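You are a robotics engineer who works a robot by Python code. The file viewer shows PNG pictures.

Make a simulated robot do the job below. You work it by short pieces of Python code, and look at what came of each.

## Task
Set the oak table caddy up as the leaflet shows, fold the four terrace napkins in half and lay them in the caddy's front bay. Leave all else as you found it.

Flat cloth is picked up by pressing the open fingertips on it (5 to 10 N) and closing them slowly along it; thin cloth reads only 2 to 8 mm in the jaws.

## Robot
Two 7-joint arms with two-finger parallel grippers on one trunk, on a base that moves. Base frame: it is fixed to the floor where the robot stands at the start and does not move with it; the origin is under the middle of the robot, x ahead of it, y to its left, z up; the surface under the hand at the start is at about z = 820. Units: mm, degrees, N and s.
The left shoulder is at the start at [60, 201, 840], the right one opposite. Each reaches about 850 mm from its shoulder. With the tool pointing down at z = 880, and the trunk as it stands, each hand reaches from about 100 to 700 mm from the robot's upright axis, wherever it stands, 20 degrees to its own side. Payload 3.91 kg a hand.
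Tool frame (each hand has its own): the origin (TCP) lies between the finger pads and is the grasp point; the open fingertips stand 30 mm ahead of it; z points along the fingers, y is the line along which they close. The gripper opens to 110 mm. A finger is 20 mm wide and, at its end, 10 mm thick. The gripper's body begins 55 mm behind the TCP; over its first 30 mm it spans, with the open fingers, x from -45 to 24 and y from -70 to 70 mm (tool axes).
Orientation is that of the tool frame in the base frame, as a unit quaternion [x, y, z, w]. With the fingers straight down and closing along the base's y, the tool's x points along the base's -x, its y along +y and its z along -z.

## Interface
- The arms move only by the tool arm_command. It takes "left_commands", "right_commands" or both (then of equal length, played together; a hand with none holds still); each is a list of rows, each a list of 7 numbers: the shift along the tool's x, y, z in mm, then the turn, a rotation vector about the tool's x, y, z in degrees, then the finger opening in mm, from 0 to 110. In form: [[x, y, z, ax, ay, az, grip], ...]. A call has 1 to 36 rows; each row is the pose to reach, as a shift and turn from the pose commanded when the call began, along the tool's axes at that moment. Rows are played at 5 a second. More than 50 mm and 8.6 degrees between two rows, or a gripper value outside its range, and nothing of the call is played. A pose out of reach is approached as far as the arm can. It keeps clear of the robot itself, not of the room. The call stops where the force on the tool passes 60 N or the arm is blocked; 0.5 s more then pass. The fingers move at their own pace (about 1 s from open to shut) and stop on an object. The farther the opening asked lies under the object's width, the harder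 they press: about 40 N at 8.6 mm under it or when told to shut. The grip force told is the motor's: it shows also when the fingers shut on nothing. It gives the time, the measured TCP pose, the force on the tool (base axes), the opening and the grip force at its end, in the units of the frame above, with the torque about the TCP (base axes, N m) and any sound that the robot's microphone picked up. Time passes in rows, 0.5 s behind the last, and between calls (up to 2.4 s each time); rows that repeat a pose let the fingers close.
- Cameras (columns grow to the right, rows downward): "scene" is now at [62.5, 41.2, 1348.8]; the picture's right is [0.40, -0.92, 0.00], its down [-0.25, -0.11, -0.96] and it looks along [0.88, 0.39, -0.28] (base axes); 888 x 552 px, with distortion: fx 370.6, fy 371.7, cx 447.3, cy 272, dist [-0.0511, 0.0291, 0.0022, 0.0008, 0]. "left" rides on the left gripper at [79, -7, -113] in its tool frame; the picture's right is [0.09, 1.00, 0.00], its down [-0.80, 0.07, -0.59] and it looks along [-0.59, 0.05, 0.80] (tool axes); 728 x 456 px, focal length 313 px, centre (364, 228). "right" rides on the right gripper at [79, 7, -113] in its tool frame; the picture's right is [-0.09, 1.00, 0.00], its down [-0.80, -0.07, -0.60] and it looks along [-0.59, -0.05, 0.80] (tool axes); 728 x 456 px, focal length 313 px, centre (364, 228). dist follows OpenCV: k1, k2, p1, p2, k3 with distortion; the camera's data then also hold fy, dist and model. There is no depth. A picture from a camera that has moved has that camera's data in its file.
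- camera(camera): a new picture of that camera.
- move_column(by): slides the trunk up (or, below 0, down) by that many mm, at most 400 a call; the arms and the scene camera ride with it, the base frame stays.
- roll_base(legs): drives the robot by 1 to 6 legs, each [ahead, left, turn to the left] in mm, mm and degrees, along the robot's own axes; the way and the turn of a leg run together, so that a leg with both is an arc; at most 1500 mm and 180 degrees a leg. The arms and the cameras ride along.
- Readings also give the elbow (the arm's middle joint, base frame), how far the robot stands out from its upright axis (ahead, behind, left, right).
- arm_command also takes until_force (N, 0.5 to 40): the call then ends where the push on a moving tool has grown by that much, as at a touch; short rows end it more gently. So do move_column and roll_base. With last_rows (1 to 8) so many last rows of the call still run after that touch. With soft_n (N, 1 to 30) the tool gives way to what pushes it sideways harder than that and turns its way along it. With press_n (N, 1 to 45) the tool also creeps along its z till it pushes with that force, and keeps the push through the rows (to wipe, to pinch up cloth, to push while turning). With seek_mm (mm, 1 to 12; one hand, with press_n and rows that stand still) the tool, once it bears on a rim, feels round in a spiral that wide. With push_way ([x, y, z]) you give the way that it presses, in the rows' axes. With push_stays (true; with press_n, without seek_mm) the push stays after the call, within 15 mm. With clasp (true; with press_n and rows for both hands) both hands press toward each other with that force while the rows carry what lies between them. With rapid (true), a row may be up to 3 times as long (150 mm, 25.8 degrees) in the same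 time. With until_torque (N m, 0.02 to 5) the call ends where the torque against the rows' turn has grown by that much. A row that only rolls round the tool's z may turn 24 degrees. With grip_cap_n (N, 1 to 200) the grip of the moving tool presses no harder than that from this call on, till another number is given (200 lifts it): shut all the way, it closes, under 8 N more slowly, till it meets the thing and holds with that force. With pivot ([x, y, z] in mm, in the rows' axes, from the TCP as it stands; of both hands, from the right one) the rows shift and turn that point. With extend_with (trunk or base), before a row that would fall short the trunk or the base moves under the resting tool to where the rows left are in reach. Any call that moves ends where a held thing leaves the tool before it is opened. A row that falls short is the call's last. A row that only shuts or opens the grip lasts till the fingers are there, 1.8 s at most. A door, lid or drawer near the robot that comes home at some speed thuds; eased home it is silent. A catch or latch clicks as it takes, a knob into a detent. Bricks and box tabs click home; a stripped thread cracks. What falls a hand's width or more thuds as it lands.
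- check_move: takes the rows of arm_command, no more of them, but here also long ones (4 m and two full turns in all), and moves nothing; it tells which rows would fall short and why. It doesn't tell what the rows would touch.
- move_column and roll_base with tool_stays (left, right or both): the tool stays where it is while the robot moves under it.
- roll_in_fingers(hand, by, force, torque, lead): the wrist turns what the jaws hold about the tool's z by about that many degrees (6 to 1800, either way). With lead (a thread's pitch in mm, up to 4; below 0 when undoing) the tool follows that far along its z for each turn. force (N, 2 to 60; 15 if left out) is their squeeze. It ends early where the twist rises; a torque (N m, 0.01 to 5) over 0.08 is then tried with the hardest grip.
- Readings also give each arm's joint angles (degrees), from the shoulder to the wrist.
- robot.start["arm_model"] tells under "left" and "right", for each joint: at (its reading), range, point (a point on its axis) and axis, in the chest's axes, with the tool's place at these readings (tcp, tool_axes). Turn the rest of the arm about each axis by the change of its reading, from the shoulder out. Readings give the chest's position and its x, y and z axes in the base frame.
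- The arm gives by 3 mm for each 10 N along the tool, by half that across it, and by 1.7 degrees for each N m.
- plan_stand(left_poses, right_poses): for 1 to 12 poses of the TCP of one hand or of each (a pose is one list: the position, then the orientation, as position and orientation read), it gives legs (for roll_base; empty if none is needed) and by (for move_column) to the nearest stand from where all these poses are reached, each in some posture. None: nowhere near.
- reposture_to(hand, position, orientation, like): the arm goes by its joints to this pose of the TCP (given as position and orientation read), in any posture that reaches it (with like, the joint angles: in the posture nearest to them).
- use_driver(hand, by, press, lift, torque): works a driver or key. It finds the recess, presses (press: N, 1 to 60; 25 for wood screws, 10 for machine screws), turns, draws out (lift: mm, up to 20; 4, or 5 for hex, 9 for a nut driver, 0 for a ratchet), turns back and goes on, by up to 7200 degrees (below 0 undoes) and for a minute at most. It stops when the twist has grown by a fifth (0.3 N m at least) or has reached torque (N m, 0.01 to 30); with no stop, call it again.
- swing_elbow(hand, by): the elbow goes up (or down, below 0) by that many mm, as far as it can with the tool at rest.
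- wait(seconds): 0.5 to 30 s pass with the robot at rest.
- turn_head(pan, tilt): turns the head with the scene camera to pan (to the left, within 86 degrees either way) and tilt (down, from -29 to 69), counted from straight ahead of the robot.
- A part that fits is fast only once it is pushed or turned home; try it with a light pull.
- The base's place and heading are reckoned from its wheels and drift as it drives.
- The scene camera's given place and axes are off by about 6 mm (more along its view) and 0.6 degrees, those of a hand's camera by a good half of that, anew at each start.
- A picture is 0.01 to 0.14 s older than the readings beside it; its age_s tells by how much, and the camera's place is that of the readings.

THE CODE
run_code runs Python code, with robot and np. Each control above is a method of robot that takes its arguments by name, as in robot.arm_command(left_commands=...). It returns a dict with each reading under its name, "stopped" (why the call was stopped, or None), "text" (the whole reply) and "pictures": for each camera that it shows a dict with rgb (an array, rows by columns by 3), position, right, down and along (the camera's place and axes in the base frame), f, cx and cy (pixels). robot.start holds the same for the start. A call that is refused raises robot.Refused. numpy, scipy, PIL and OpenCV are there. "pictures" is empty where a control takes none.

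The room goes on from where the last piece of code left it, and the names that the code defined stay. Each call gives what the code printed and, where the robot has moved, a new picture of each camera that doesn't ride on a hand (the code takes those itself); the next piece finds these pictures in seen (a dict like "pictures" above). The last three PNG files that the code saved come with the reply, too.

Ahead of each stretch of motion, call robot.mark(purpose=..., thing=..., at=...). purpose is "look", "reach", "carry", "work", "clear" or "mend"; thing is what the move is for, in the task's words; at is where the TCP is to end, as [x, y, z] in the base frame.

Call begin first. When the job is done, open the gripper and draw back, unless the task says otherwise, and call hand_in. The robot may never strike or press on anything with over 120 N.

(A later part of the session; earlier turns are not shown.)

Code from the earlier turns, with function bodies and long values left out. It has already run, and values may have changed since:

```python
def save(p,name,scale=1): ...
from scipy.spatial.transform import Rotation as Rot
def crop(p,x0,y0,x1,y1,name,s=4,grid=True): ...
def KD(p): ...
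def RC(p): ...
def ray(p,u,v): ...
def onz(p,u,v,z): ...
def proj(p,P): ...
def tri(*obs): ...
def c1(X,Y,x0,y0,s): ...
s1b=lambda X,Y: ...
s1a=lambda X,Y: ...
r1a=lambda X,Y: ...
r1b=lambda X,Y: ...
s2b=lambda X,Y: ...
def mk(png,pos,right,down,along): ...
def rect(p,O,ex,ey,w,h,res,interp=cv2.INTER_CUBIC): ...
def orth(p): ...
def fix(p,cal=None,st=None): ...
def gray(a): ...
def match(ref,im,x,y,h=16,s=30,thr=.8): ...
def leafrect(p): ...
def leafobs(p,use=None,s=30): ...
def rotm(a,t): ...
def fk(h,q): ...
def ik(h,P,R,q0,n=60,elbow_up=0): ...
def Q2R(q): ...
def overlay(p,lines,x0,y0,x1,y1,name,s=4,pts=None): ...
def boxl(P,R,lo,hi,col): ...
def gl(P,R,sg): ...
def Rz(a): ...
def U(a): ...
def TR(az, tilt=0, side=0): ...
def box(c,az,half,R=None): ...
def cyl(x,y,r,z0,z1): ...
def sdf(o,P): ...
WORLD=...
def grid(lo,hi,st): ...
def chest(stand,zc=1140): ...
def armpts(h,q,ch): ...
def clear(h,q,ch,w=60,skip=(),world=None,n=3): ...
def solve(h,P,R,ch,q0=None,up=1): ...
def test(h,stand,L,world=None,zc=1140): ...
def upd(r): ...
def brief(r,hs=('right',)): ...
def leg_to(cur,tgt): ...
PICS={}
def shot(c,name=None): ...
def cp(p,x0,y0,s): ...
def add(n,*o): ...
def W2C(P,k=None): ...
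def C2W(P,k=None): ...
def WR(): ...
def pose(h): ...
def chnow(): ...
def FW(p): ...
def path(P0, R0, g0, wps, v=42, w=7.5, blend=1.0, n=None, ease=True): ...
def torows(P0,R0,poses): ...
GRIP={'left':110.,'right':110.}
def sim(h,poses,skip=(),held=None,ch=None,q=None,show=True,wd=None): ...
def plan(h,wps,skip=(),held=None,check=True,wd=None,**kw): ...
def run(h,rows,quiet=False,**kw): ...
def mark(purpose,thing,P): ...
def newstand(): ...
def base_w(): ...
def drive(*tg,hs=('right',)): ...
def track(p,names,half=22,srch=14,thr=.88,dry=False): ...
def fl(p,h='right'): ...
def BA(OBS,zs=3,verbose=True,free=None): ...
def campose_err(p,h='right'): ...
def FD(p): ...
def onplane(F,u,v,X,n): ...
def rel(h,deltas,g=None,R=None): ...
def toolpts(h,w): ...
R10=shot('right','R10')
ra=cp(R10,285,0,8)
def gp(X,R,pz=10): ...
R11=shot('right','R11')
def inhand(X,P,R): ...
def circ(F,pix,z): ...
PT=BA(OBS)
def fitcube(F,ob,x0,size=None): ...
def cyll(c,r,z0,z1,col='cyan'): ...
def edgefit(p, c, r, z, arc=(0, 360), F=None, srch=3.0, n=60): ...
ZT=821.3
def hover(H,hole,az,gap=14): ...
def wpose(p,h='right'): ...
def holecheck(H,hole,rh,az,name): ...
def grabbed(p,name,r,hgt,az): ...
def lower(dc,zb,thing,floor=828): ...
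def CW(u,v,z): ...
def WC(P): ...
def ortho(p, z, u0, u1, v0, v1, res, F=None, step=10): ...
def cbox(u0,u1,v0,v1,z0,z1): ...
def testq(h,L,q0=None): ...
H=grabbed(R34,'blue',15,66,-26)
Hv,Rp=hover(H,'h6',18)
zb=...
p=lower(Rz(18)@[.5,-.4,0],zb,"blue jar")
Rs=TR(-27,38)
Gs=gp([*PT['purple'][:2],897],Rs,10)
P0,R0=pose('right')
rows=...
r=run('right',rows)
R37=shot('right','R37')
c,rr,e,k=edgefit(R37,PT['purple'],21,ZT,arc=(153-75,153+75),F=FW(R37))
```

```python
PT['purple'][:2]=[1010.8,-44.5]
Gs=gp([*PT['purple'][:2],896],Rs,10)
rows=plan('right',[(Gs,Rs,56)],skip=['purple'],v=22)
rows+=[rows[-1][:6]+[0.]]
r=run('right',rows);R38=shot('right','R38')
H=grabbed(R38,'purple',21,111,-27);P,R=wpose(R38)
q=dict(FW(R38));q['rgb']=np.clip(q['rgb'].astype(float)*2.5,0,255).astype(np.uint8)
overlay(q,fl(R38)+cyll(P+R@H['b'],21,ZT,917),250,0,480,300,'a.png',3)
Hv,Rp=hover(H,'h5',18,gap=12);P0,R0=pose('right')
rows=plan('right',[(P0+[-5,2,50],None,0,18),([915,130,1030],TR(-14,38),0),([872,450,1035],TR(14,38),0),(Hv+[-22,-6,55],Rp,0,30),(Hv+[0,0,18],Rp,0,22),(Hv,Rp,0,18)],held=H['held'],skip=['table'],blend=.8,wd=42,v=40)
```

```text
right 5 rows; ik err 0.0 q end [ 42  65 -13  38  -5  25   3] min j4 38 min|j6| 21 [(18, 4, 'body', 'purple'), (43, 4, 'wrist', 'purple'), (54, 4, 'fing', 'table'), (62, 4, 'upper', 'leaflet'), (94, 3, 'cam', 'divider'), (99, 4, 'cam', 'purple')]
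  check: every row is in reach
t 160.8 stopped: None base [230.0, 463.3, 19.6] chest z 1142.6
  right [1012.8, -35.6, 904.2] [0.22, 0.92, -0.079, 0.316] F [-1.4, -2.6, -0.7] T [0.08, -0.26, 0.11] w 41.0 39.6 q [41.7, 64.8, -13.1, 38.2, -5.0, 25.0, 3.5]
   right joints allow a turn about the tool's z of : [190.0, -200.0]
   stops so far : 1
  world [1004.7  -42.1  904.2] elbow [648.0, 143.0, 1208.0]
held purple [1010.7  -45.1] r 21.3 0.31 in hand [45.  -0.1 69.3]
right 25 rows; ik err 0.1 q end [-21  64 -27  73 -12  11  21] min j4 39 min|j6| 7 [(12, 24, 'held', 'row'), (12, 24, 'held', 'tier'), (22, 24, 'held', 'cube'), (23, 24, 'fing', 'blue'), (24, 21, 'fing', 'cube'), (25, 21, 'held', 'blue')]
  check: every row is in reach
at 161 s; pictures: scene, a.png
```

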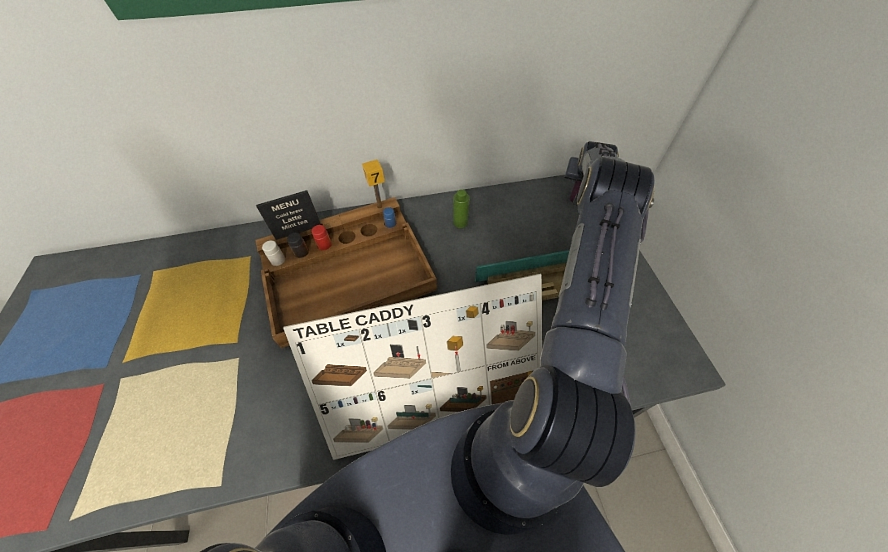

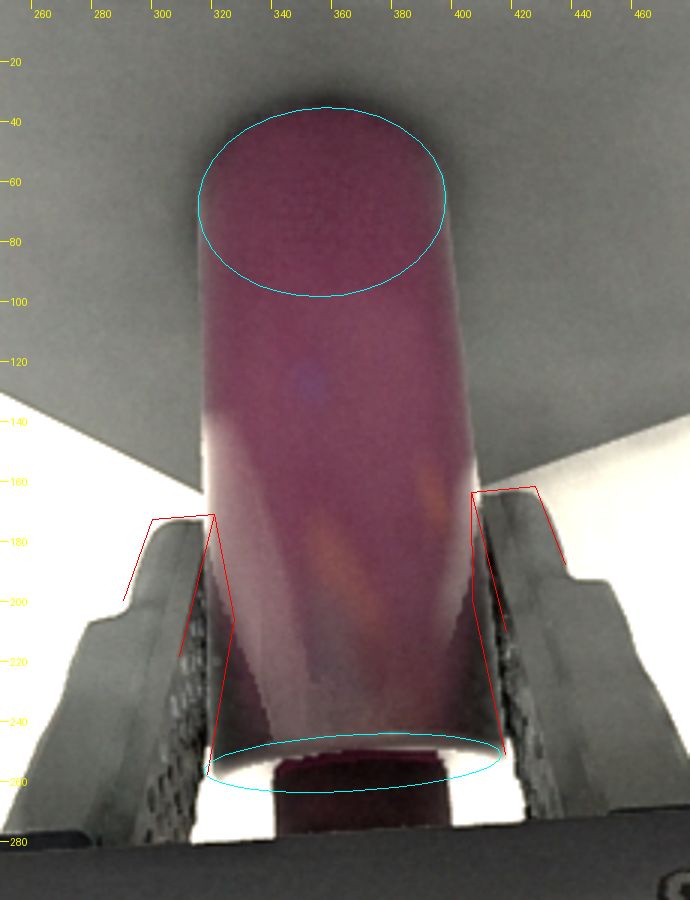

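```python
mark("carry","purple bottle",Hv)
r=run('right',rows)
if r['stopped'] is None:
    dc,zb=holecheck(H,'h5',21.75,18,'R39');p=PICS['R39'];P,R=wpose(p);b=P+R@H['b']
    overlay(FW(p),cyll(PT['h5'],21.75,854.1,854.1,'yellow')+cyll(b,21,b[2],b[2]),270,0,460,160,'a.png',5)
```

```text
t 166.8 stopped: None base [230.0, 463.3, 19.6] chest z 1142.6
  right [939.7, 566.0, 949.1] [-0.15, 0.933, 0.049, 0.323] F [-0.7, -1.4, -2.8] T [0.18, -0.19, 0.09] w 41.0 40.5 q [-21.1, 64.0, -27.7, 73.7, -10.1, 10.5, 19.6]
   right joints allow a turn about the tool's z of : [210.0, -230.0]
   stops so far : 1
  world [933.4 559.7 949.1] elbow [603.0, 437.0, 1320.0]
hole [941.2 561.4] r 22.0 0.12 60 | part [940.3 561.1 866.1] seen [940.1 561.3] r 21.2 0.07 | move u,v [ 0.8 -0.1] axis [  -1.6   -1.4 1000. ]
at 167 s; pictures: scene, a.png
```

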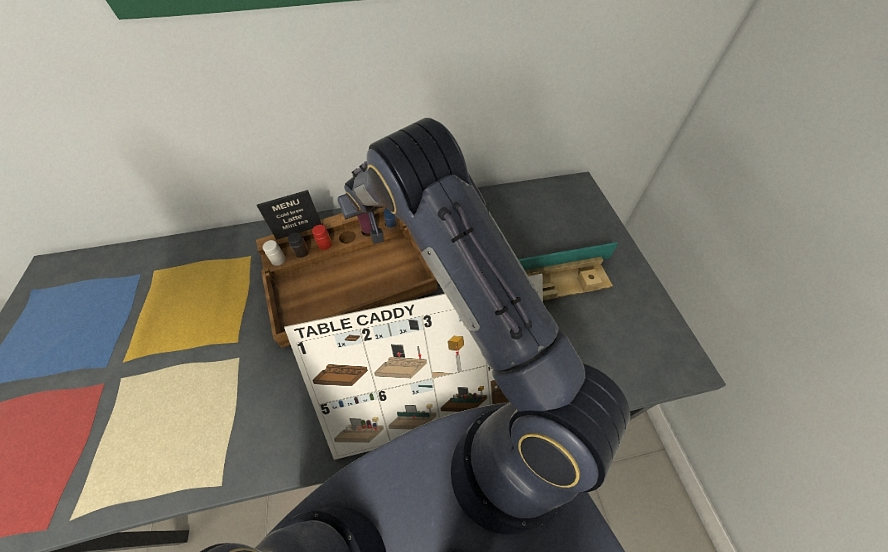

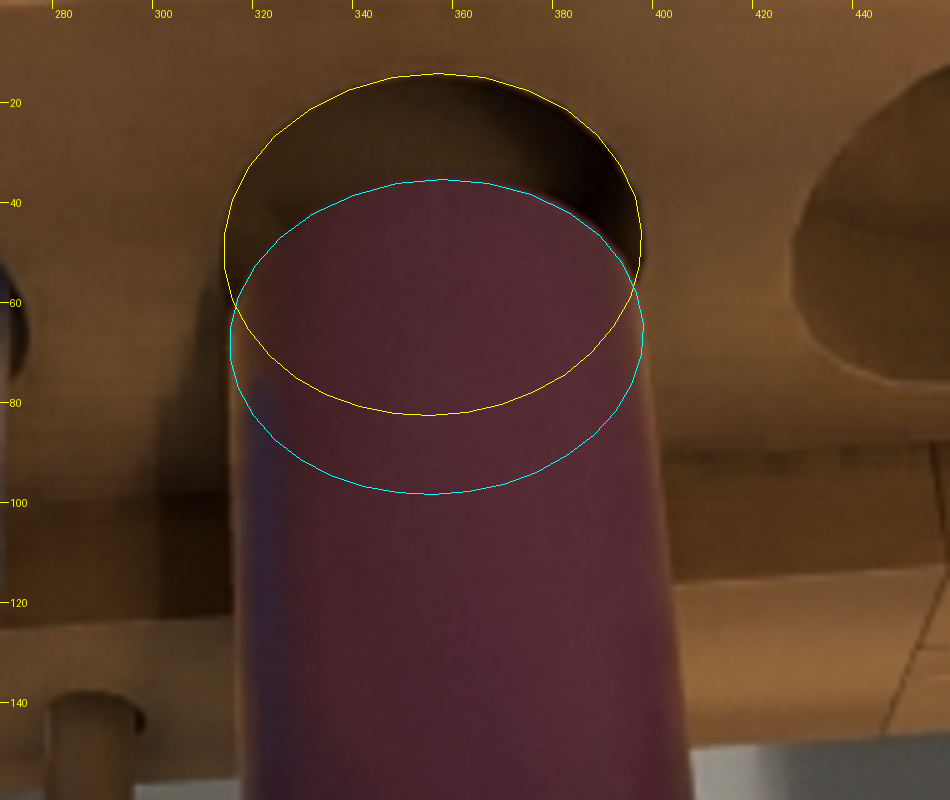

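```python
p=lower(Rz(18)@[.4,-.2,0],zb,"purple bottle");crop(p,230,20,480,260,'b.png',3)
WORLD['purple']=cyl(941.2,561.4,21,834,930);WORLD['purpleneck']=cyl(941.2,561.4,12,834,946)
Rs=TR(2,25);Gs=gp([*PT['green'][:2],904],Rs,16)
testq('right',[('h4',gp([924.5,619.2,916.5],TR(14,25),16),TR(14,25),49,[])])
P0,R0=pose('right')
GRIP['right']=50.
rows=rel('right',[[0,0,0]],g=50.)+plan('right',[(P0-R0[:,2]*62,None,50,25),([885,440,1000],TR(10,31),60),([912,320,995],Rs,64),(Gs-Rs[:,2]*60,Rs,64,25)],skip=['purple'],blend=.8)
```

```text
t 169.1 stopped: stopped in row 8 (right hand): the force on the tool changed by as much as was asked; the commanded pose now lies on the row's line, as far along as the tool got base [230.0, 463.3, 19.6] chest z 1142.5
  right [940.7, 566.4, 916.1] [-0.149, 0.933, 0.049, 0.324] F [0.0, -1.5, -1.5] T [0.21, -0.28, 0.08] w 41.0 40.3 q [-19.9, 68.1, -28.0, 72.5, -9.6, 7.4, 20.3]
   right joints allow a turn about the tool's z of : [220.0, -240.0]
   stops so far : 1
   stopped in row 8 (right hand) : the force on the tool changed by as much as was asked; the commanded pose now lies on the row's line, as far along as the tool got
  world [934.4 560.1 916.1] elbow [612.0, 446.0, 1298.0]
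foot [941.4 561.5 833.4]
h4        [-22  73 -25  55  -6  35  24] err 0 [(0, 'fing', 'purple'), (7, 'fing', 'red'), (9, 'fing', 'purpleneck'), (35, 'body', 'cube')]
right 11 rows; ik err 0.1 q end [  2  46 -22  80  -8  25   6] min j4 75 min|j6| 7 [(11, 0, 'fing', 'blue'), (12, 0, 'fing', 'purpleneck'), (21, 10, 'fing', 'green'), (36, 0, 'body', 'purpleneck'), (37, 0, 'fing', 'rod'), (41, 0, 'fing', 'tier')]
  check: every row is in reach
at 169 s; pictures: scene, b.png
```

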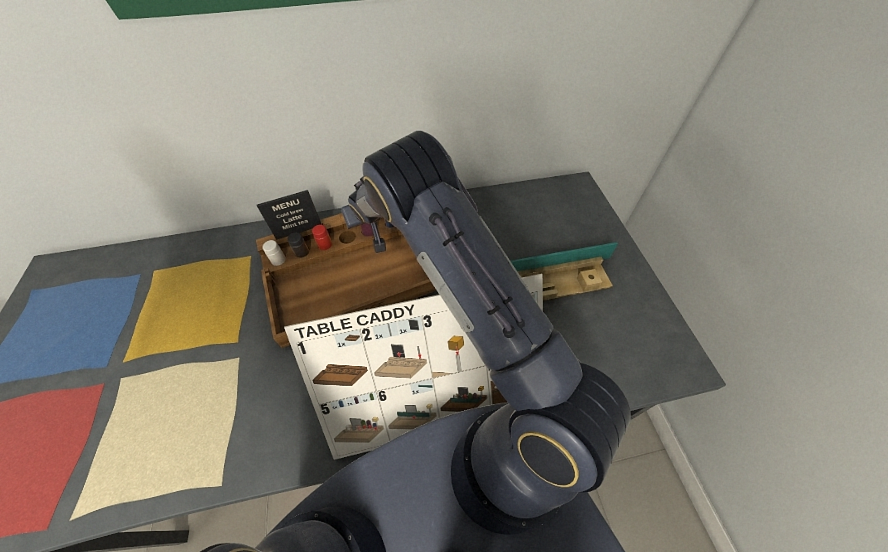

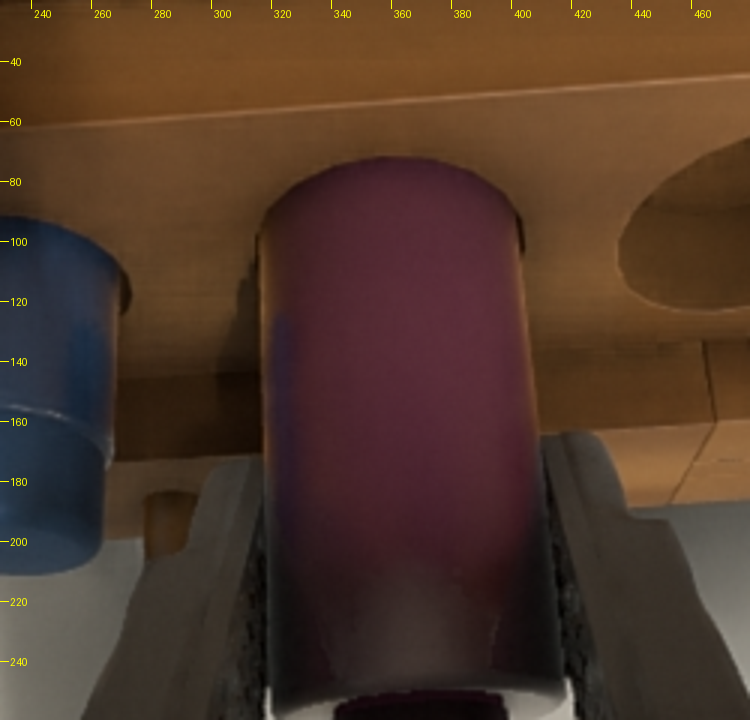

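```python
for t,a,zc_,pz in ((25,14,908,20),(25,4,908,20),(32,6,906,18),(32,0,906,18),(32,6,908,20)):
    testq('right',[('%d %d %d'%(t,a,zc_),gp([924.5,619.2,zc_+12.5],TR(a,t),pz),TR(a,t),49,[])])
Rs=TR(2,31);Gs=gp([*PT['green'][:2],907],Rs,19)
rows=rel('right',[[0,0,0]],g=50.)+plan('right',[(P0-R0[:,2]*62,None,50,25),([885,440,1000],TR(10,34),60),([905,320,995],Rs,64),(Gs-Rs[:,2]*52,Rs,64,25)],skip=['purple'],blend=.8)
mark("reach","green bottle",Gs)
r=run('right',rows);R40=shot('right','R40')
overlay(FW(R40),fl(R40)+cyll(PT['green'],21,821,917),250,0,480,280,'a.png',3)
c,rr,e,k=edgefit(R40,PT['green'],21,ZT,arc=(182-75,182+75),F=FW(R40));print(c,rr,e,PT['green'])
```

```text
25 14 908 [-23  72 -25  56  -6  36  24] err 0 [(4, 'fing', 'purple'), (7, 'fing', 'red'), (9, 'fing', 'purpleneck'), (37, 'body', 'cube')]
25 4 908  [-27  75 -33  53  -1  39  33] err 0 [(3, 'fing', 'purple'), (7, 'fing', 'red'), (10, 'fing', 'purpleneck'), (32, 'body', 'card')]
32 6 906  [-31  75 -38  61   0  27  34] err 0 [(3, 'fing', 'purple'), (7, 'fing', 'red'), (10, 'fing', 'purpleneck'), (36, 'fing', 'card')]
32 0 906  [-33  78 -42  59   2  31  40] err 0 [(2, 'fing', 'purple'), (7, 'fing', 'red'), (11, 'fing', 'purpleneck'), (34, 'fing', 'card')]
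32 6 908  [-31  75 -38  61   0  27  34] err 0 [(4, 'fing', 'purple'), (7, 'fing', 'red'), (10, 'fing', 'purpleneck'), (36, 'fing', 'card')]
right 12 rows; ik err 0.2 q end [  1  45 -23  86 -11  14   9] min j4 75 min|j6| 7 [(11, 0, 'fing', 'blue'), (11, 2, 'fing', 'purpleneck'), (19, 11, 'fing', 'green'), (35, 0, 'body', 'purpleneck'), (37, 0, 'fing', 'rod'), (40, 0, 'fing', 'tier')]
  check: every row is in reach
t 172.3 stopped: None base [230.0, 463.3, 19.6] chest z 1142.6
  right [932.3, 315.5, 967.6] [-0.019, 0.964, 0.004, 0.264] F [-0.7, -1.2, -1.1] T [0.15, -0.2, 0.08] w 65.0 0.1 q [1.1, 45.0, -23.4, 86.5, -10.1, 14.3, 8.2]
   right joints allow a turn about the tool's z of : [220.0, -220.0]
   stops so far : 1
  world [925.3 309.2 967.6] elbow [607.0, 292.0, 1366.0]
[964.5 311.7] 21.070231866948838 0.10806990216697976 [962.5 311.6 933. ]
at 172 s; pictures: scene, a.png
```

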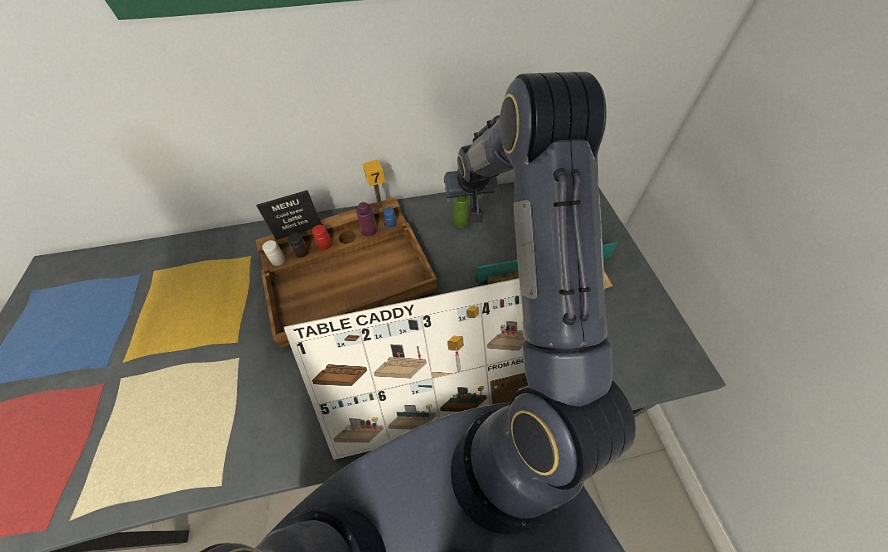

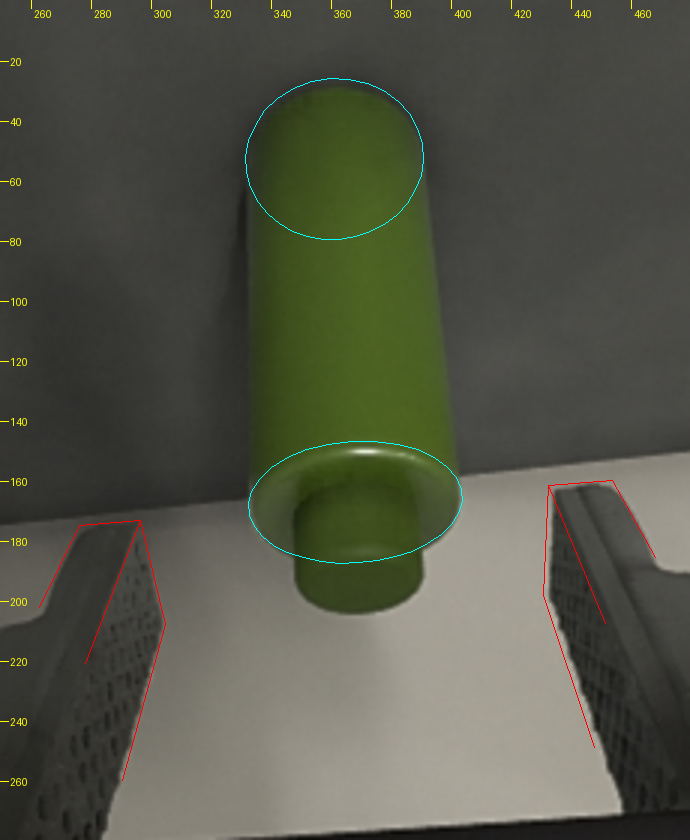

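```python
PT['green'][:2]=c
Gs=gp([*c,906.5],Rs,19)
rows=plan('right',[(Gs,Rs,56)],skip=['green'],v=22)
rows+=[rows[-1][:6]+[0.]]
r=run('right',rows);R41=shot('right','R41')
H=grabbed(R41,'green',21,111,2)
Hv,Rp=hover(H,'h4',13,gap=12);P0,R0=pose('right')
rows=plan('right',[(P0+[-5,0,45],None,0,18),([880,420,1035],TR(8,31),0),([855,580,1035],Rp,0),(Hv+[-20,-5,55],Rp,0,25),(Hv+[0,0,22],Rp,0,20),(Hv,Rp,0,16)],held=H['held'],skip=['table'],blend=.7,wd=42,v=36)
```

```text
right 4 rows; ik err 0.1 q end [  5  54 -21  78  -9  13   8] min j4 78 min|j6| 13 [(35, 3, 'body', 'green'), (60, 3, 'wrist', 'green'), (72, 3, 'fing', 'table'), (83, 3, 'cam', 'divider'), (104, 3, 'cam', 'green'), (109, 3, 'fing', 'wr')]
  check: every row is in reach
t 175.4 stopped: None base [230.0, 463.3, 19.6] chest z 1142.6
  right [961.4, 318.7, 923.0] [-0.017, 0.963, 0.006, 0.267] F [-1.1, -2.2, -1.1] T [0.06, -0.19, 0.05] w 40.8 40.7 q [5.3, 53.3, -20.9, 78.5, -9.2, 13.1, 7.7]
   right joints allow a turn about the tool's z of : [220.0, -220.0]
   stops so far : 1
  world [954.4 312.3 923. ] elbow [638.0, 296.0, 1324.0]
held green [964.2 313.1] r 21.0 0.11 in hand [43.5  0.  92. ]
right 18 rows; ik err 0.1 q end [-27  68 -29  63  -8  29  28] min j4 63 min|j6| 14 [(11, 17, 'fing', 'purple'), (12, 17, 'held', 'row'), (13, 16, 'held', 'tier'), (17, 16, 'fing', 'purpleneck'), (19, 15, 'held', 'purple'), (21, 14, 'held', 'red')]
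  check: every row is in reach
at 175 s; pictures: scene
```

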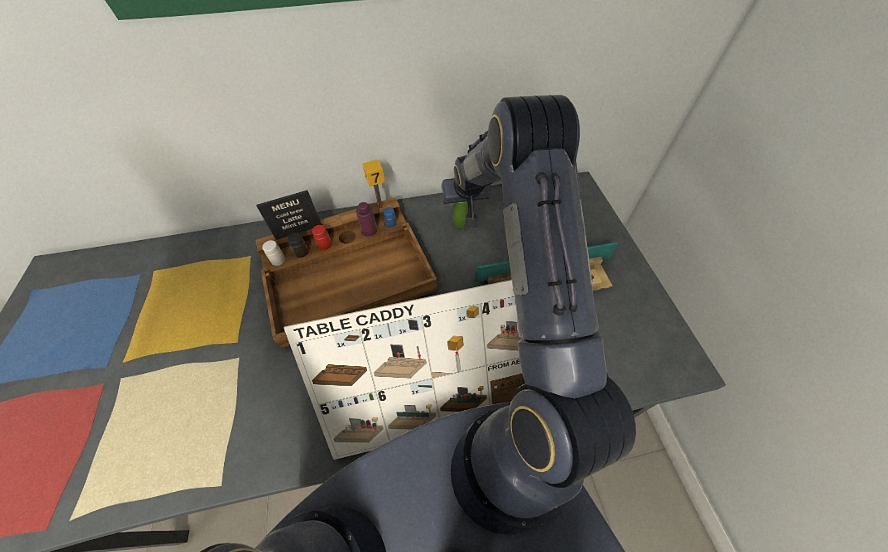

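```python
mark("carry","green bottle",Hv)
r=run('right',rows)
if r['stopped'] is None:
    dc,zb=holecheck(H,'h4',21.75,13,'R42');p=PICS['R42'];P,R=wpose(p);b=P+R@H['b']
    overlay(FW(p),cyll(PT['h4'],21.75,854.1,854.1,'yellow')+cyll(b,21,b[2],b[2]+96),230,0,490,260,'a.png',4)
```

```text
t 180.0 stopped: None base [230.0, 463.3, 19.6] chest z 1142.6
  right [920.8, 623.5, 967.7] [-0.108, 0.957, 0.031, 0.266] F [-0.7, -1.2, -2.9] T [0.17, -0.18, 0.06] w 40.8 40.1 q [-27.3, 67.8, -29.2, 63.1, -8.0, 28.3, 28.4]
   right joints allow a turn about the tool's z of : [180.0, -230.0]
   stops so far : 1
  world [914.7 617.3 967.7] elbow [585.0, 472.0, 1312.0]
hole [925.8 619.1] r 22.1 0.07 60 | part [924.6 619.7 866.1] seen [924.5 619.8] r 21.1 0.07 | move u,v [ 0.8 -1. ] axis [  -2.7   -0.2 1000. ]
at 180 s; pictures: scene, a.png
```

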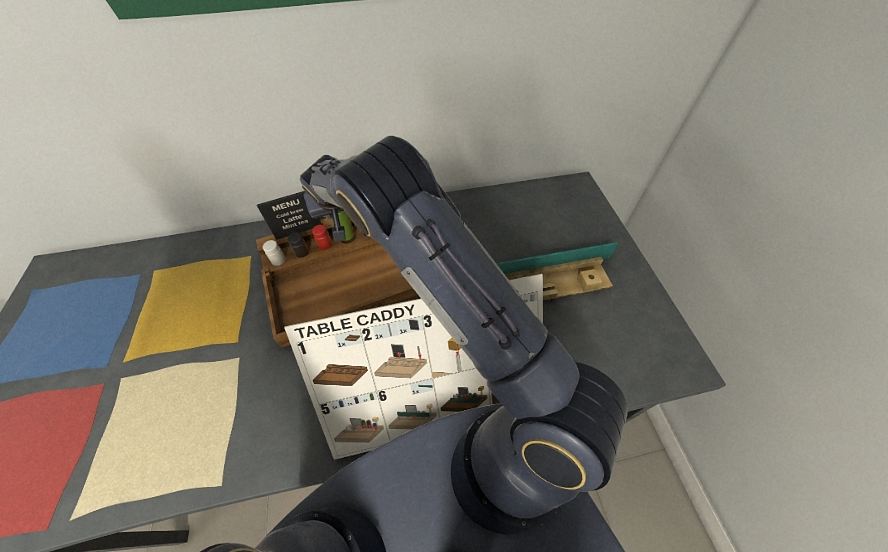

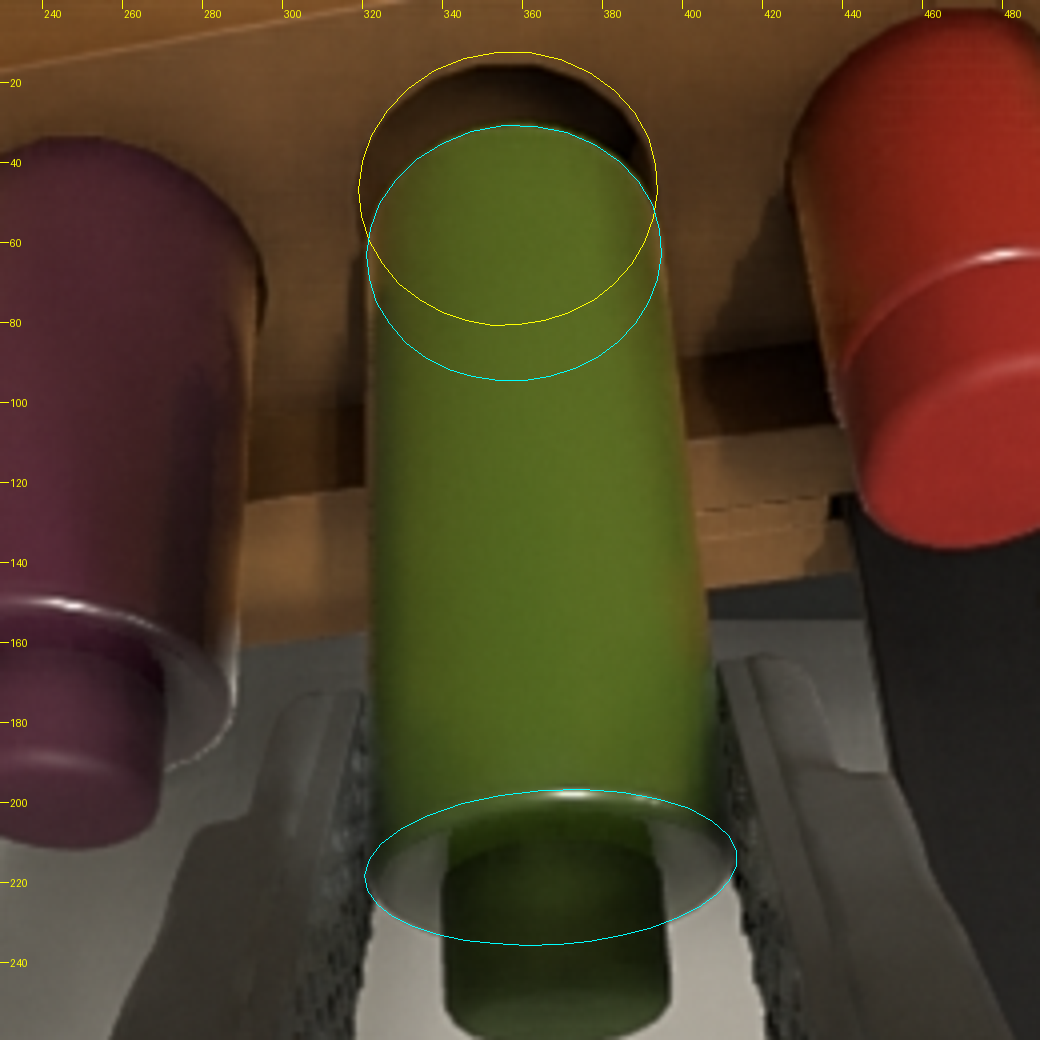

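```python
p=lower(Rz(13)@[.3,-1.1,0],zb,"green bottle");PICS['R43']=p;crop(p,230,20,490,280,'b.png',3)
WORLD['green']=cyl(925.5,619.1,21,834,930);WORLD['greenneck']=cyl(925.5,619.1,12,834,946)
crop(PICS['R32'],400,80,490,170,'a.png',10);crop(PICS['R36'],235,85,325,175,'c.png',10)
```

```text
t 182.2 stopped: stopped in row 8 (right hand): the force on the tool changed by as much as was asked; the commanded pose now lies on the row's line, as far along as the tool got base [230.0, 463.3, 19.6] chest z 1142.6
  right [921.0, 622.7, 934.9] [-0.108, 0.957, 0.031, 0.267] F [0.4, -1.2, -1.2] T [0.18, -0.2, 0.08] w 40.8 39.3 q [-26.2, 71.2, -29.4, 63.0, -7.9, 24.9, 29.3]
   right joints allow a turn about the tool's z of : [180.0, -230.0]
   stops so far : 1
   stopped in row 8 (right hand) : the force on the tool changed by as much as was asked; the commanded pose now lies on the row's line, as far along as the tool got
  world [914.9 616.5 934.9] elbow [592.0, 478.9, 1294.0]
foot [925.1 618.9 833.2]
at 182 s; pictures: scene, b.png, a.png, c.png
```

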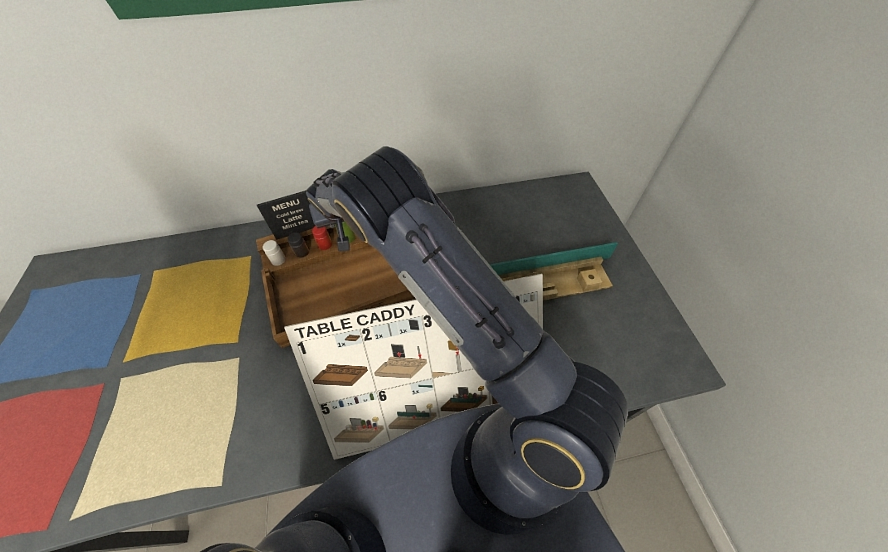

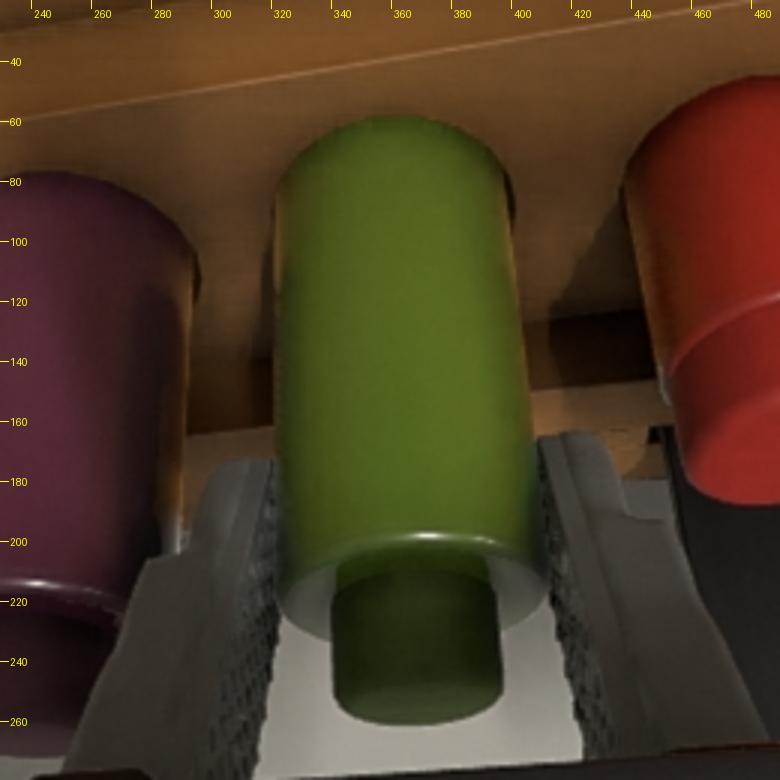

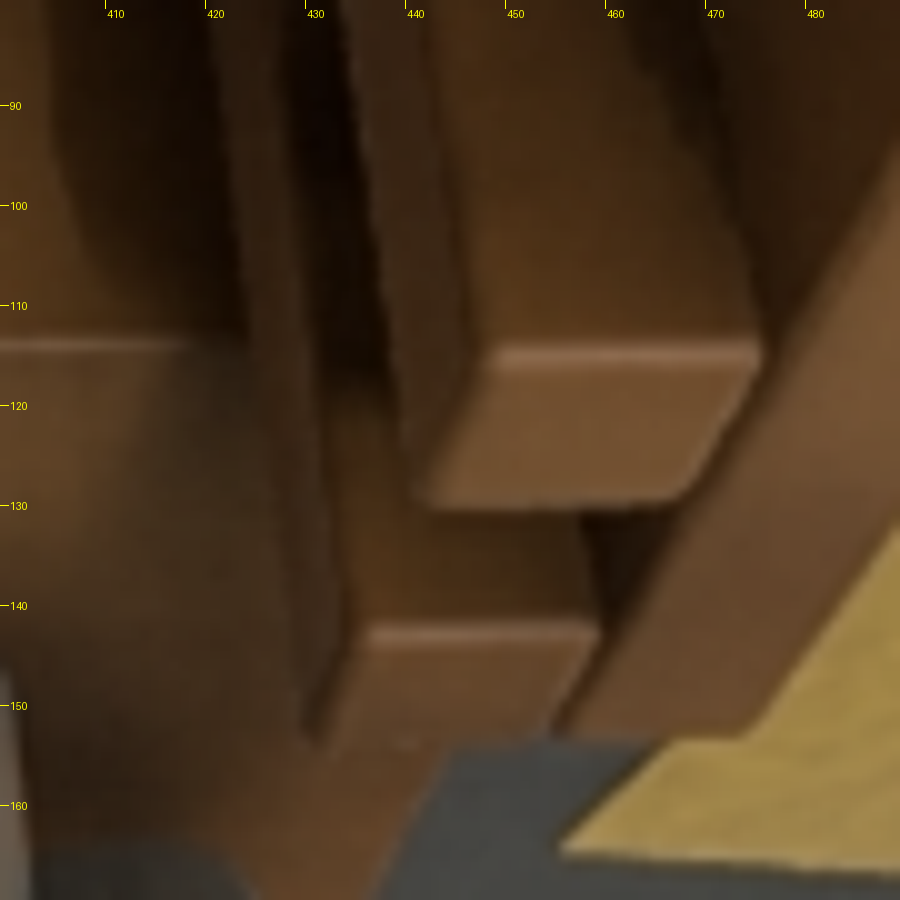

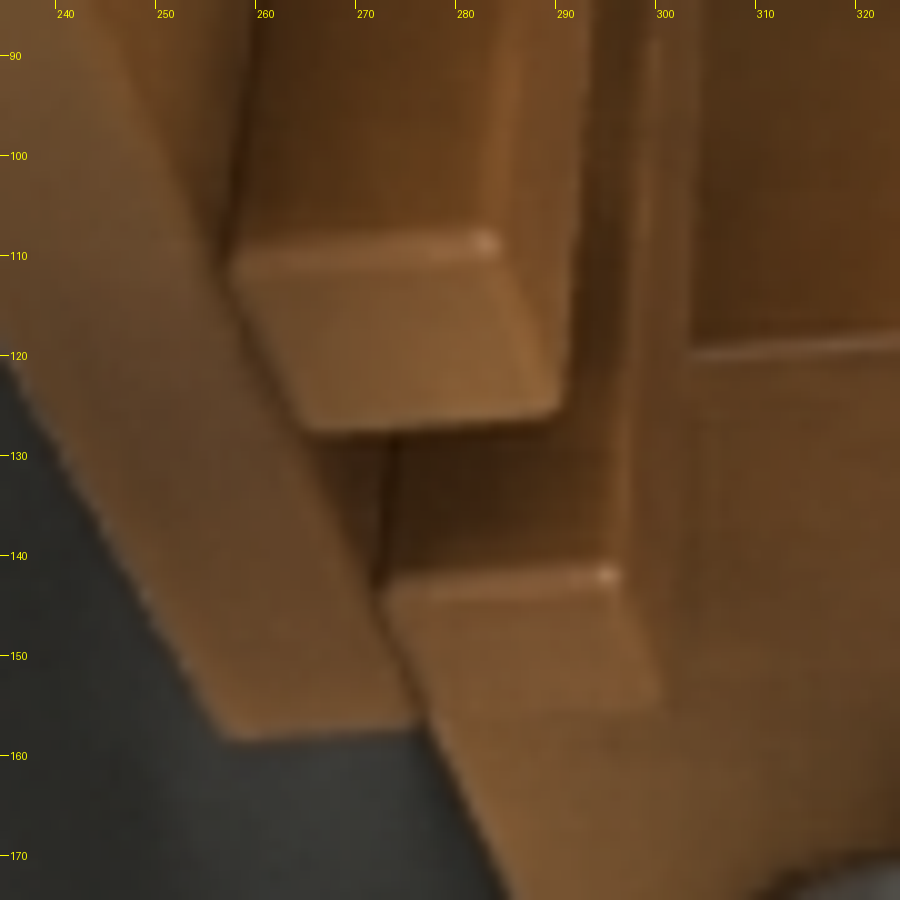

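```python
a=cp(PICS['R32'],400,80,10);b=cp(PICS['R36'],235,85,10);a2=cp(PICS['R31'],270,20,3);b2=cp(PICS['R35'],270,20,3)
def W_(o): return (FW(o[0]),)+o[1:]
print('L',[ (WC(t[0]),t[1]) for t in (tri(W_(a(420,507)),W_(a2(479,108))),tri(W_(a(600,627)),W_(a2(528,155))))])
print('R',[ (WC(t[0]),t[1]) for t in (tri(W_(b(562,412)),W_(b2(73,131))),tri(W_(b(381,593)),W_(b2(26,182))))])
for z in (870,871,872):
    print(z,'L',[WC(onz(*W_(a(*xy)),z))[:2] for xy in [(420,508),(690,500),(362,630),(603,625),(765,350),(550,740)]])
    print(z,'R',[WC(onz(*W_(b(*xy)),z))[:2] for xy in [(562,413),(303,433),(622,572),(378,588),(228,262),(425,725)]])
Rd=TR(-86.2,0)
P0,R0=pose('right')
GRIP['right']=48.
rows=rel('right',[[0,0,0]],g=48.)+plan('right',[(P0-R0[:,2]*58,None,48,22),([835,540,1020],TR(-20,18),40),([762,290,985],Rd,30)],skip=['green'],blend=.8)
```

```text
L [(array([-45.4,  23.9, 870.5]), [0.1, 0.1]), (array([-38. ,  32.1, 870.5]), [0.1, 0.1])]
R [(array([ -44.7, -323.2,  869.7]), [0.2, 0.2]), (array([ -40.7, -330.2,  873.3]), [0.1, 0.1])]
870 L [array([-44.6,  24.2]), array([-44.7,  33.1]), array([-37.4,  24.1]), array([-37.3,  32.6]), array([-52.4,  32.6]), array([-29.5,  33.2])]
870 R [array([ -44.9, -323. ]), array([ -44.9, -331.7]), array([ -37.2, -322.9]), array([ -37.2, -331.6]), array([ -52.3, -331.5]), array([ -29.6, -332.2])]
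871 L [array([-46.1,  23.6]), array([-46.2,  32.4]), array([-39.1,  23.5]), array([-38.9,  31.9]), array([-53.7,  31.9]), array([-31.3,  32.5])]
871 R [array([ -46. , -322.7]), array([ -45.9, -331.2]), array([ -38.3, -322.6]), array([ -38.4, -331.2]), array([ -53.2, -331.1]), array([ -30.9, -331.8])]
872 L [array([-47.6,  23.1]), array([-47.7,  31.7]), array([-40.7,  23. ]), array([-40.6,  31.2]), array([-55.1,  31.3]), array([-33.1,  31.8])]
872 R [array([ -47. , -322.3]), array([ -46.9, -330.8]), array([ -39.4, -322.2]), array([ -39.5, -330.7]), array([ -54.1, -330.6]), array([ -32.1, -331.3])]
right 18 rows; ik err 0.1 q end [-21  41 -52 100  18  45  72] min j4 64 min|j6| 25 [(4, 0, 'fing', 'purple'), (9, 0, 'fing', 'red'), (10, 0, 'fing', 'purpleneck'), (12, 0, 'fing', 'greenneck'), (44, 0, 'fing', 'card'), (49, 0, 'body', 'cube')]
  check: every row is in reach
at 182 s; pictures: scene
```

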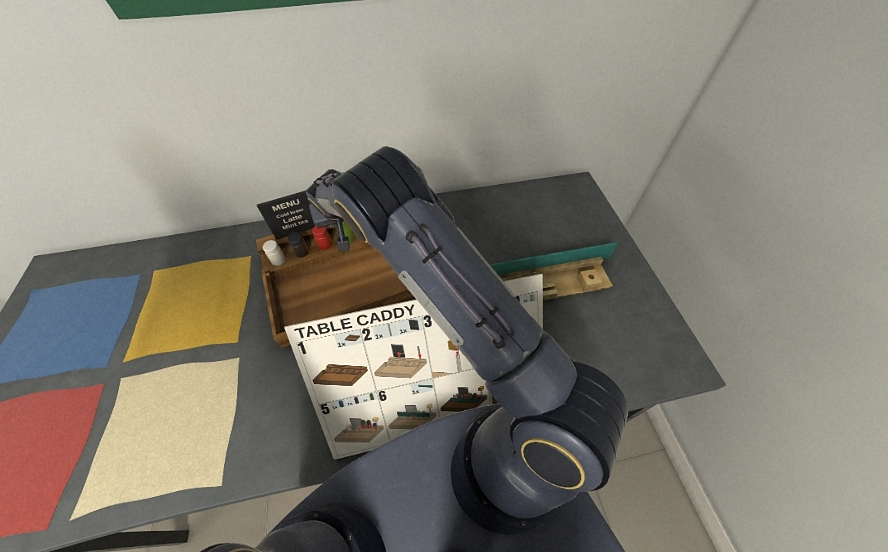

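```python
mark("reach","teal divider",[773,126,897])
r=run('right',rows);R44=shot('right','R44');S13=shot('scene','S13')
overlay(FW(R44),[(np.array([PT['divTL'],PT['divTR']]),'red')],300,20,440,280,'a.png',4)
crop(R44,335,70,395,150,'b.png',12)
crop(R11,320,120,400,200,'c.png',12)
```

```text
t 186.9 stopped: None base [230.0, 463.3, 19.6] chest z 1142.6
  right [770.6, 293.6, 985.2] [0.681, 0.733, -0.001, -0.002] F [0.2, -0.4, -0.1] T [0.07, 0.02, 0.01] w 31.8 0.2 q [-19.9, 40.6, -51.8, 99.6, 17.3, 45.7, 71.9]
   right joints allow a turn about the tool's z of : [130.0, -290.0]
   stops so far : 1
  world [763.5 287.8 985.2] elbow [554.0, 346.0, 1410.0]
at 187 s; pictures: scene, a.png, b.png, c.png
```

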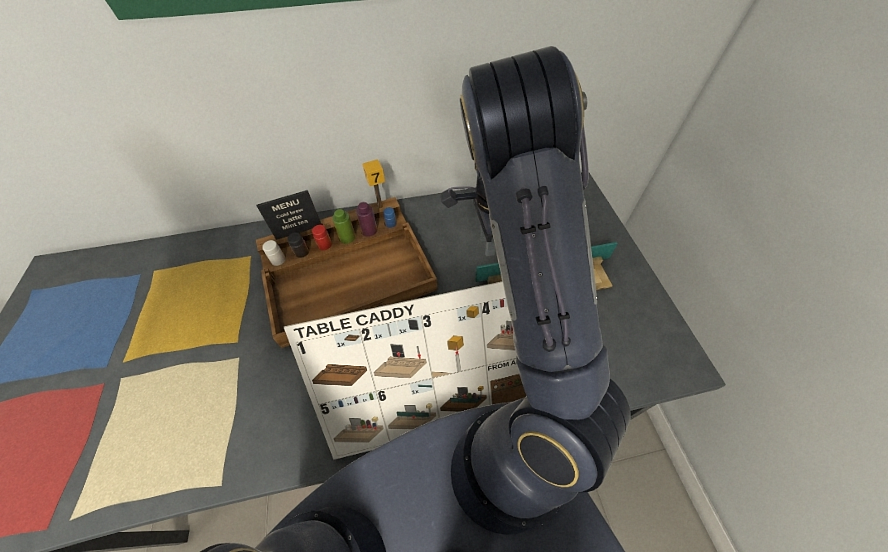

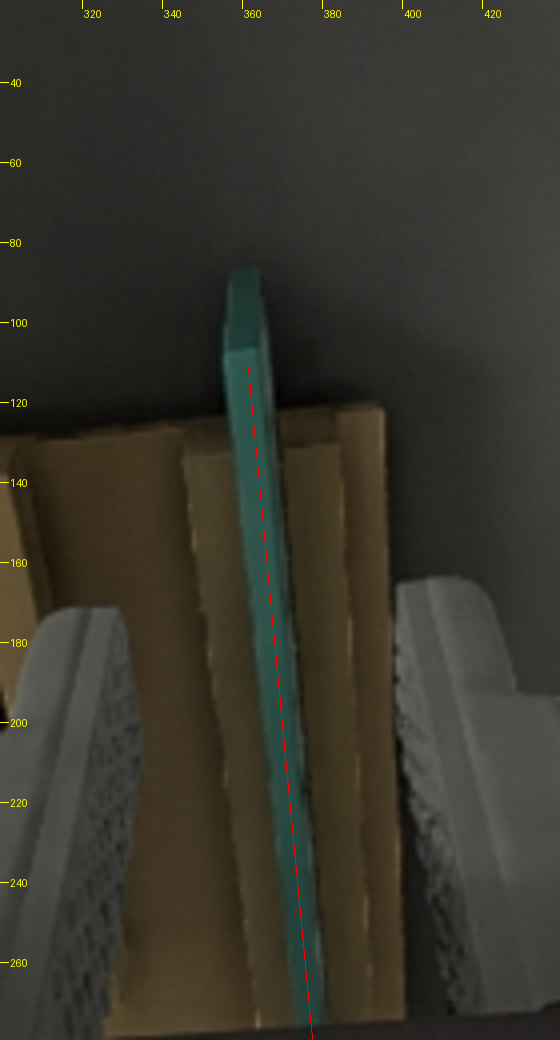

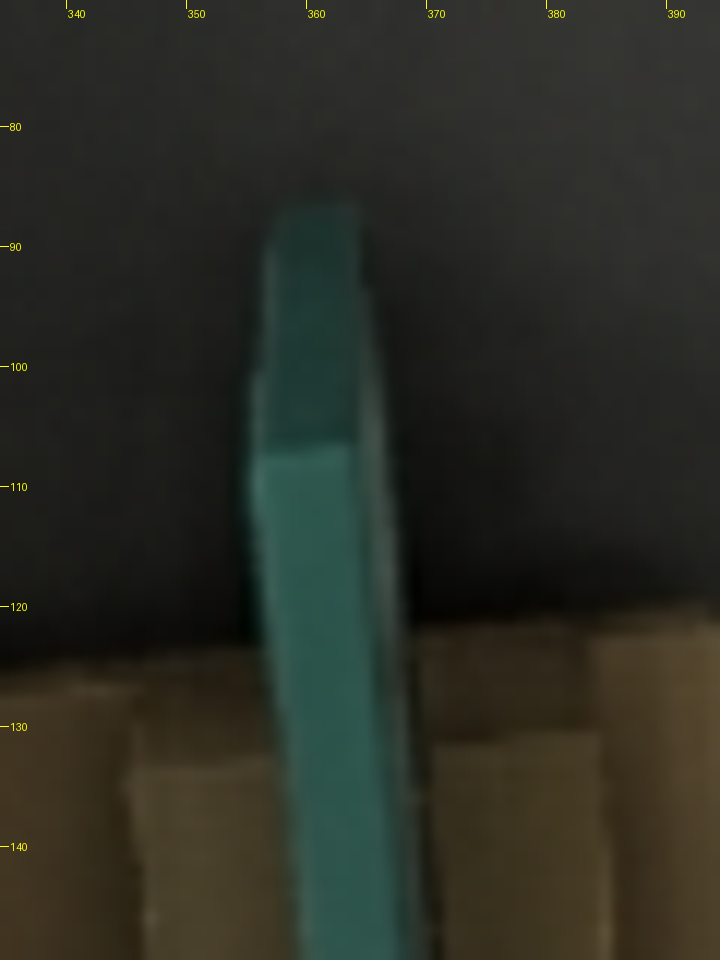

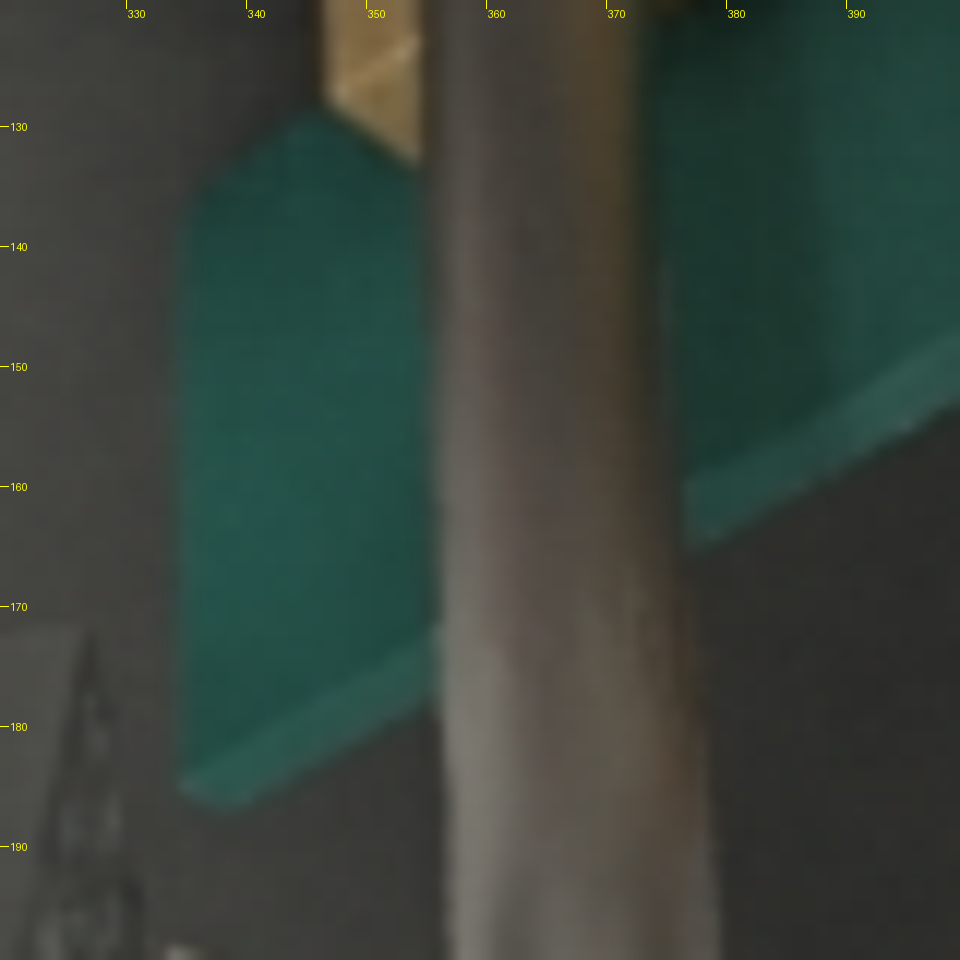

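```python
r44=cp(R44,335,70,12);r44w=cp(R44,300,20,4);r11c=cp(R11,320,120,12)
F=FW(R44)
for z in (885,886,887,888,889):
    tl=onz(F,*r44(303,450)[1:],z);bl=onz(F,*r44(315,202)[1:],z-60);far=onz(F,*r44w(308,1020)[1:],z)
    a=onz(FW(R11),*r11c(176,785)[1:],z);b=onz(FW(R11),*r11c(232,815)[1:],z);bb=onz(FW(R11),*r11c(190,200)[1:],z-60);tr=(a+b)/2
    t10=onz(FW(R10),*ra(180,637)[1:],z)
    print(z,'L',tl[:2],bl[:2],'R',tr[:2],'front corner',a[:2],bb[:2],'R10',t10[:2],'len %.1f'%np.linalg.norm(tr-tl),'az %.2f %.2f'%(np.degrees(np.arctan2(*(tr-tl)[1::-1])),np.degrees(np.arctan2(*(far-tl)[1::-1]))),'th %.1f %.1f'%(np.linalg.norm(a-b),np.linalg.norm(onz(F,*r44(249,456)[1:],z)-onz(F,*r44(358,443)[1:],z))))
```

```text
885 L [760.6 307.7] [760.4 307.4] R [787.7 -52.7] front corner [784.6 -52.9] [785.8 -51.8] R10 [787.6 -53.9] len 361.4 az -85.69 -85.77 th 6.2 5.9
886 L [760.6 308. ] [760.4 307.6] R [786.6 -51.7] front corner [783.5 -51.9] [784.9 -51.1] R10 [787.1 -53.3] len 360.6 az -85.87 -85.77 th 6.1 5.8
887 L [760.6 308.3] [760.5 307.8] R [785.4 -50.7] front corner [782.4 -50.9] [784.1 -50.4] R10 [786.5 -52.7] len 359.8 az -86.04 -85.77 th 6.1 5.8
888 L [760.7 308.5] [760.5 308. ] R [784.3 -49.6] front corner [781.3 -49.9] [783.3 -49.6] R10 [786.  -52.1] len 358.9 az -86.22 -85.77 th 6.1 5.8
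889 L [760.7 308.8] [760.5 308.2] R [783.2 -48.6] front corner [780.2 -48.9] [782.5 -48.9] R10 [785.4 -51.5] len 358.1 az -86.40 -85.77 th 6.0 5.8
at 187 s; pictures: none, as the robot has not moved
```

```python
daz=-85.74;DL=np.array([760.6,307.6,884.7]);DC=DL+U(daz)*181
Rd=TR(daz,0)
Pc,Rc_=wpose(R44);Pl,Rl=pose('right');off=Pc-Pl;print('cam-derived minus reading',off,Rot.from_matrix(Rc_@Rl.T).as_rotvec(degrees=True)*100)
G=np.r_[DC[:2],895]
WORLD['divider']=box(DC-[0,0,30],daz,[181,3,30])
ps=path(Pc,Rc_,31,[(G+[-2,25,62],Rd,28),(G+[0,0,30],Rd,24,22),(G,Rd,22,16)],blend=.7);sim('right',ps,skip=['divider'])
rows=torows(Pc,Rc_,ps)
run('right',rows);R45=shot('right','R45');P,R=wpose(R45);print(P,G,np.degrees(np.arctan2(-R[1,0],-R[0,0])))
overlay(FW(R45),fl(R45)+[(np.array([DL+U(daz)*110+U(daz+90)*s,DL+U(daz)*250+U(daz+90)*s]),'yellow') for s in(3,-3)],290,0,440,290,'a.png',3.5)
```

```text
cam-derived minus reading [ 0.6  1.  -0. ] [ 9.2  5.1 -0.3]
right 9 rows; ik err 0.2 q end [ 12  47 -42  90  23  39  48] min j4 90 min|j6| 39 [(15, 8, 'fing', 'rails'), (35, 8, 'fing', 'rail2'), (37, 8, 'fing', 'rack'), (45, 8, 'fing', 'table'), (60, 8, 'body', 'divider'), (69, 8, 'fing', 'block')]
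t 189.8 stopped: None base [230.0, 463.3, 19.6] chest z 1142.6
  right [780.2, 133.2, 895.8] [0.68, 0.733, 0.0, 0.001] F [-0.1, -0.5, -0.3] T [0.08, -0.02, 0.01] w 22.8 0.1 q [12.3, 46.5, -42.1, 90.9, 22.6, 38.9, 48.5]
   right joints allow a turn about the tool's z of : [150.0, -270.0]
   stops so far : 1
  world [772.6 127.4 895.8] elbow [622.0, 252.0, 1344.0]
[773.2 128.4 895.6] [774.  127.1 895. ] -85.92925820620859
at 190 s; pictures: scene, a.png
```

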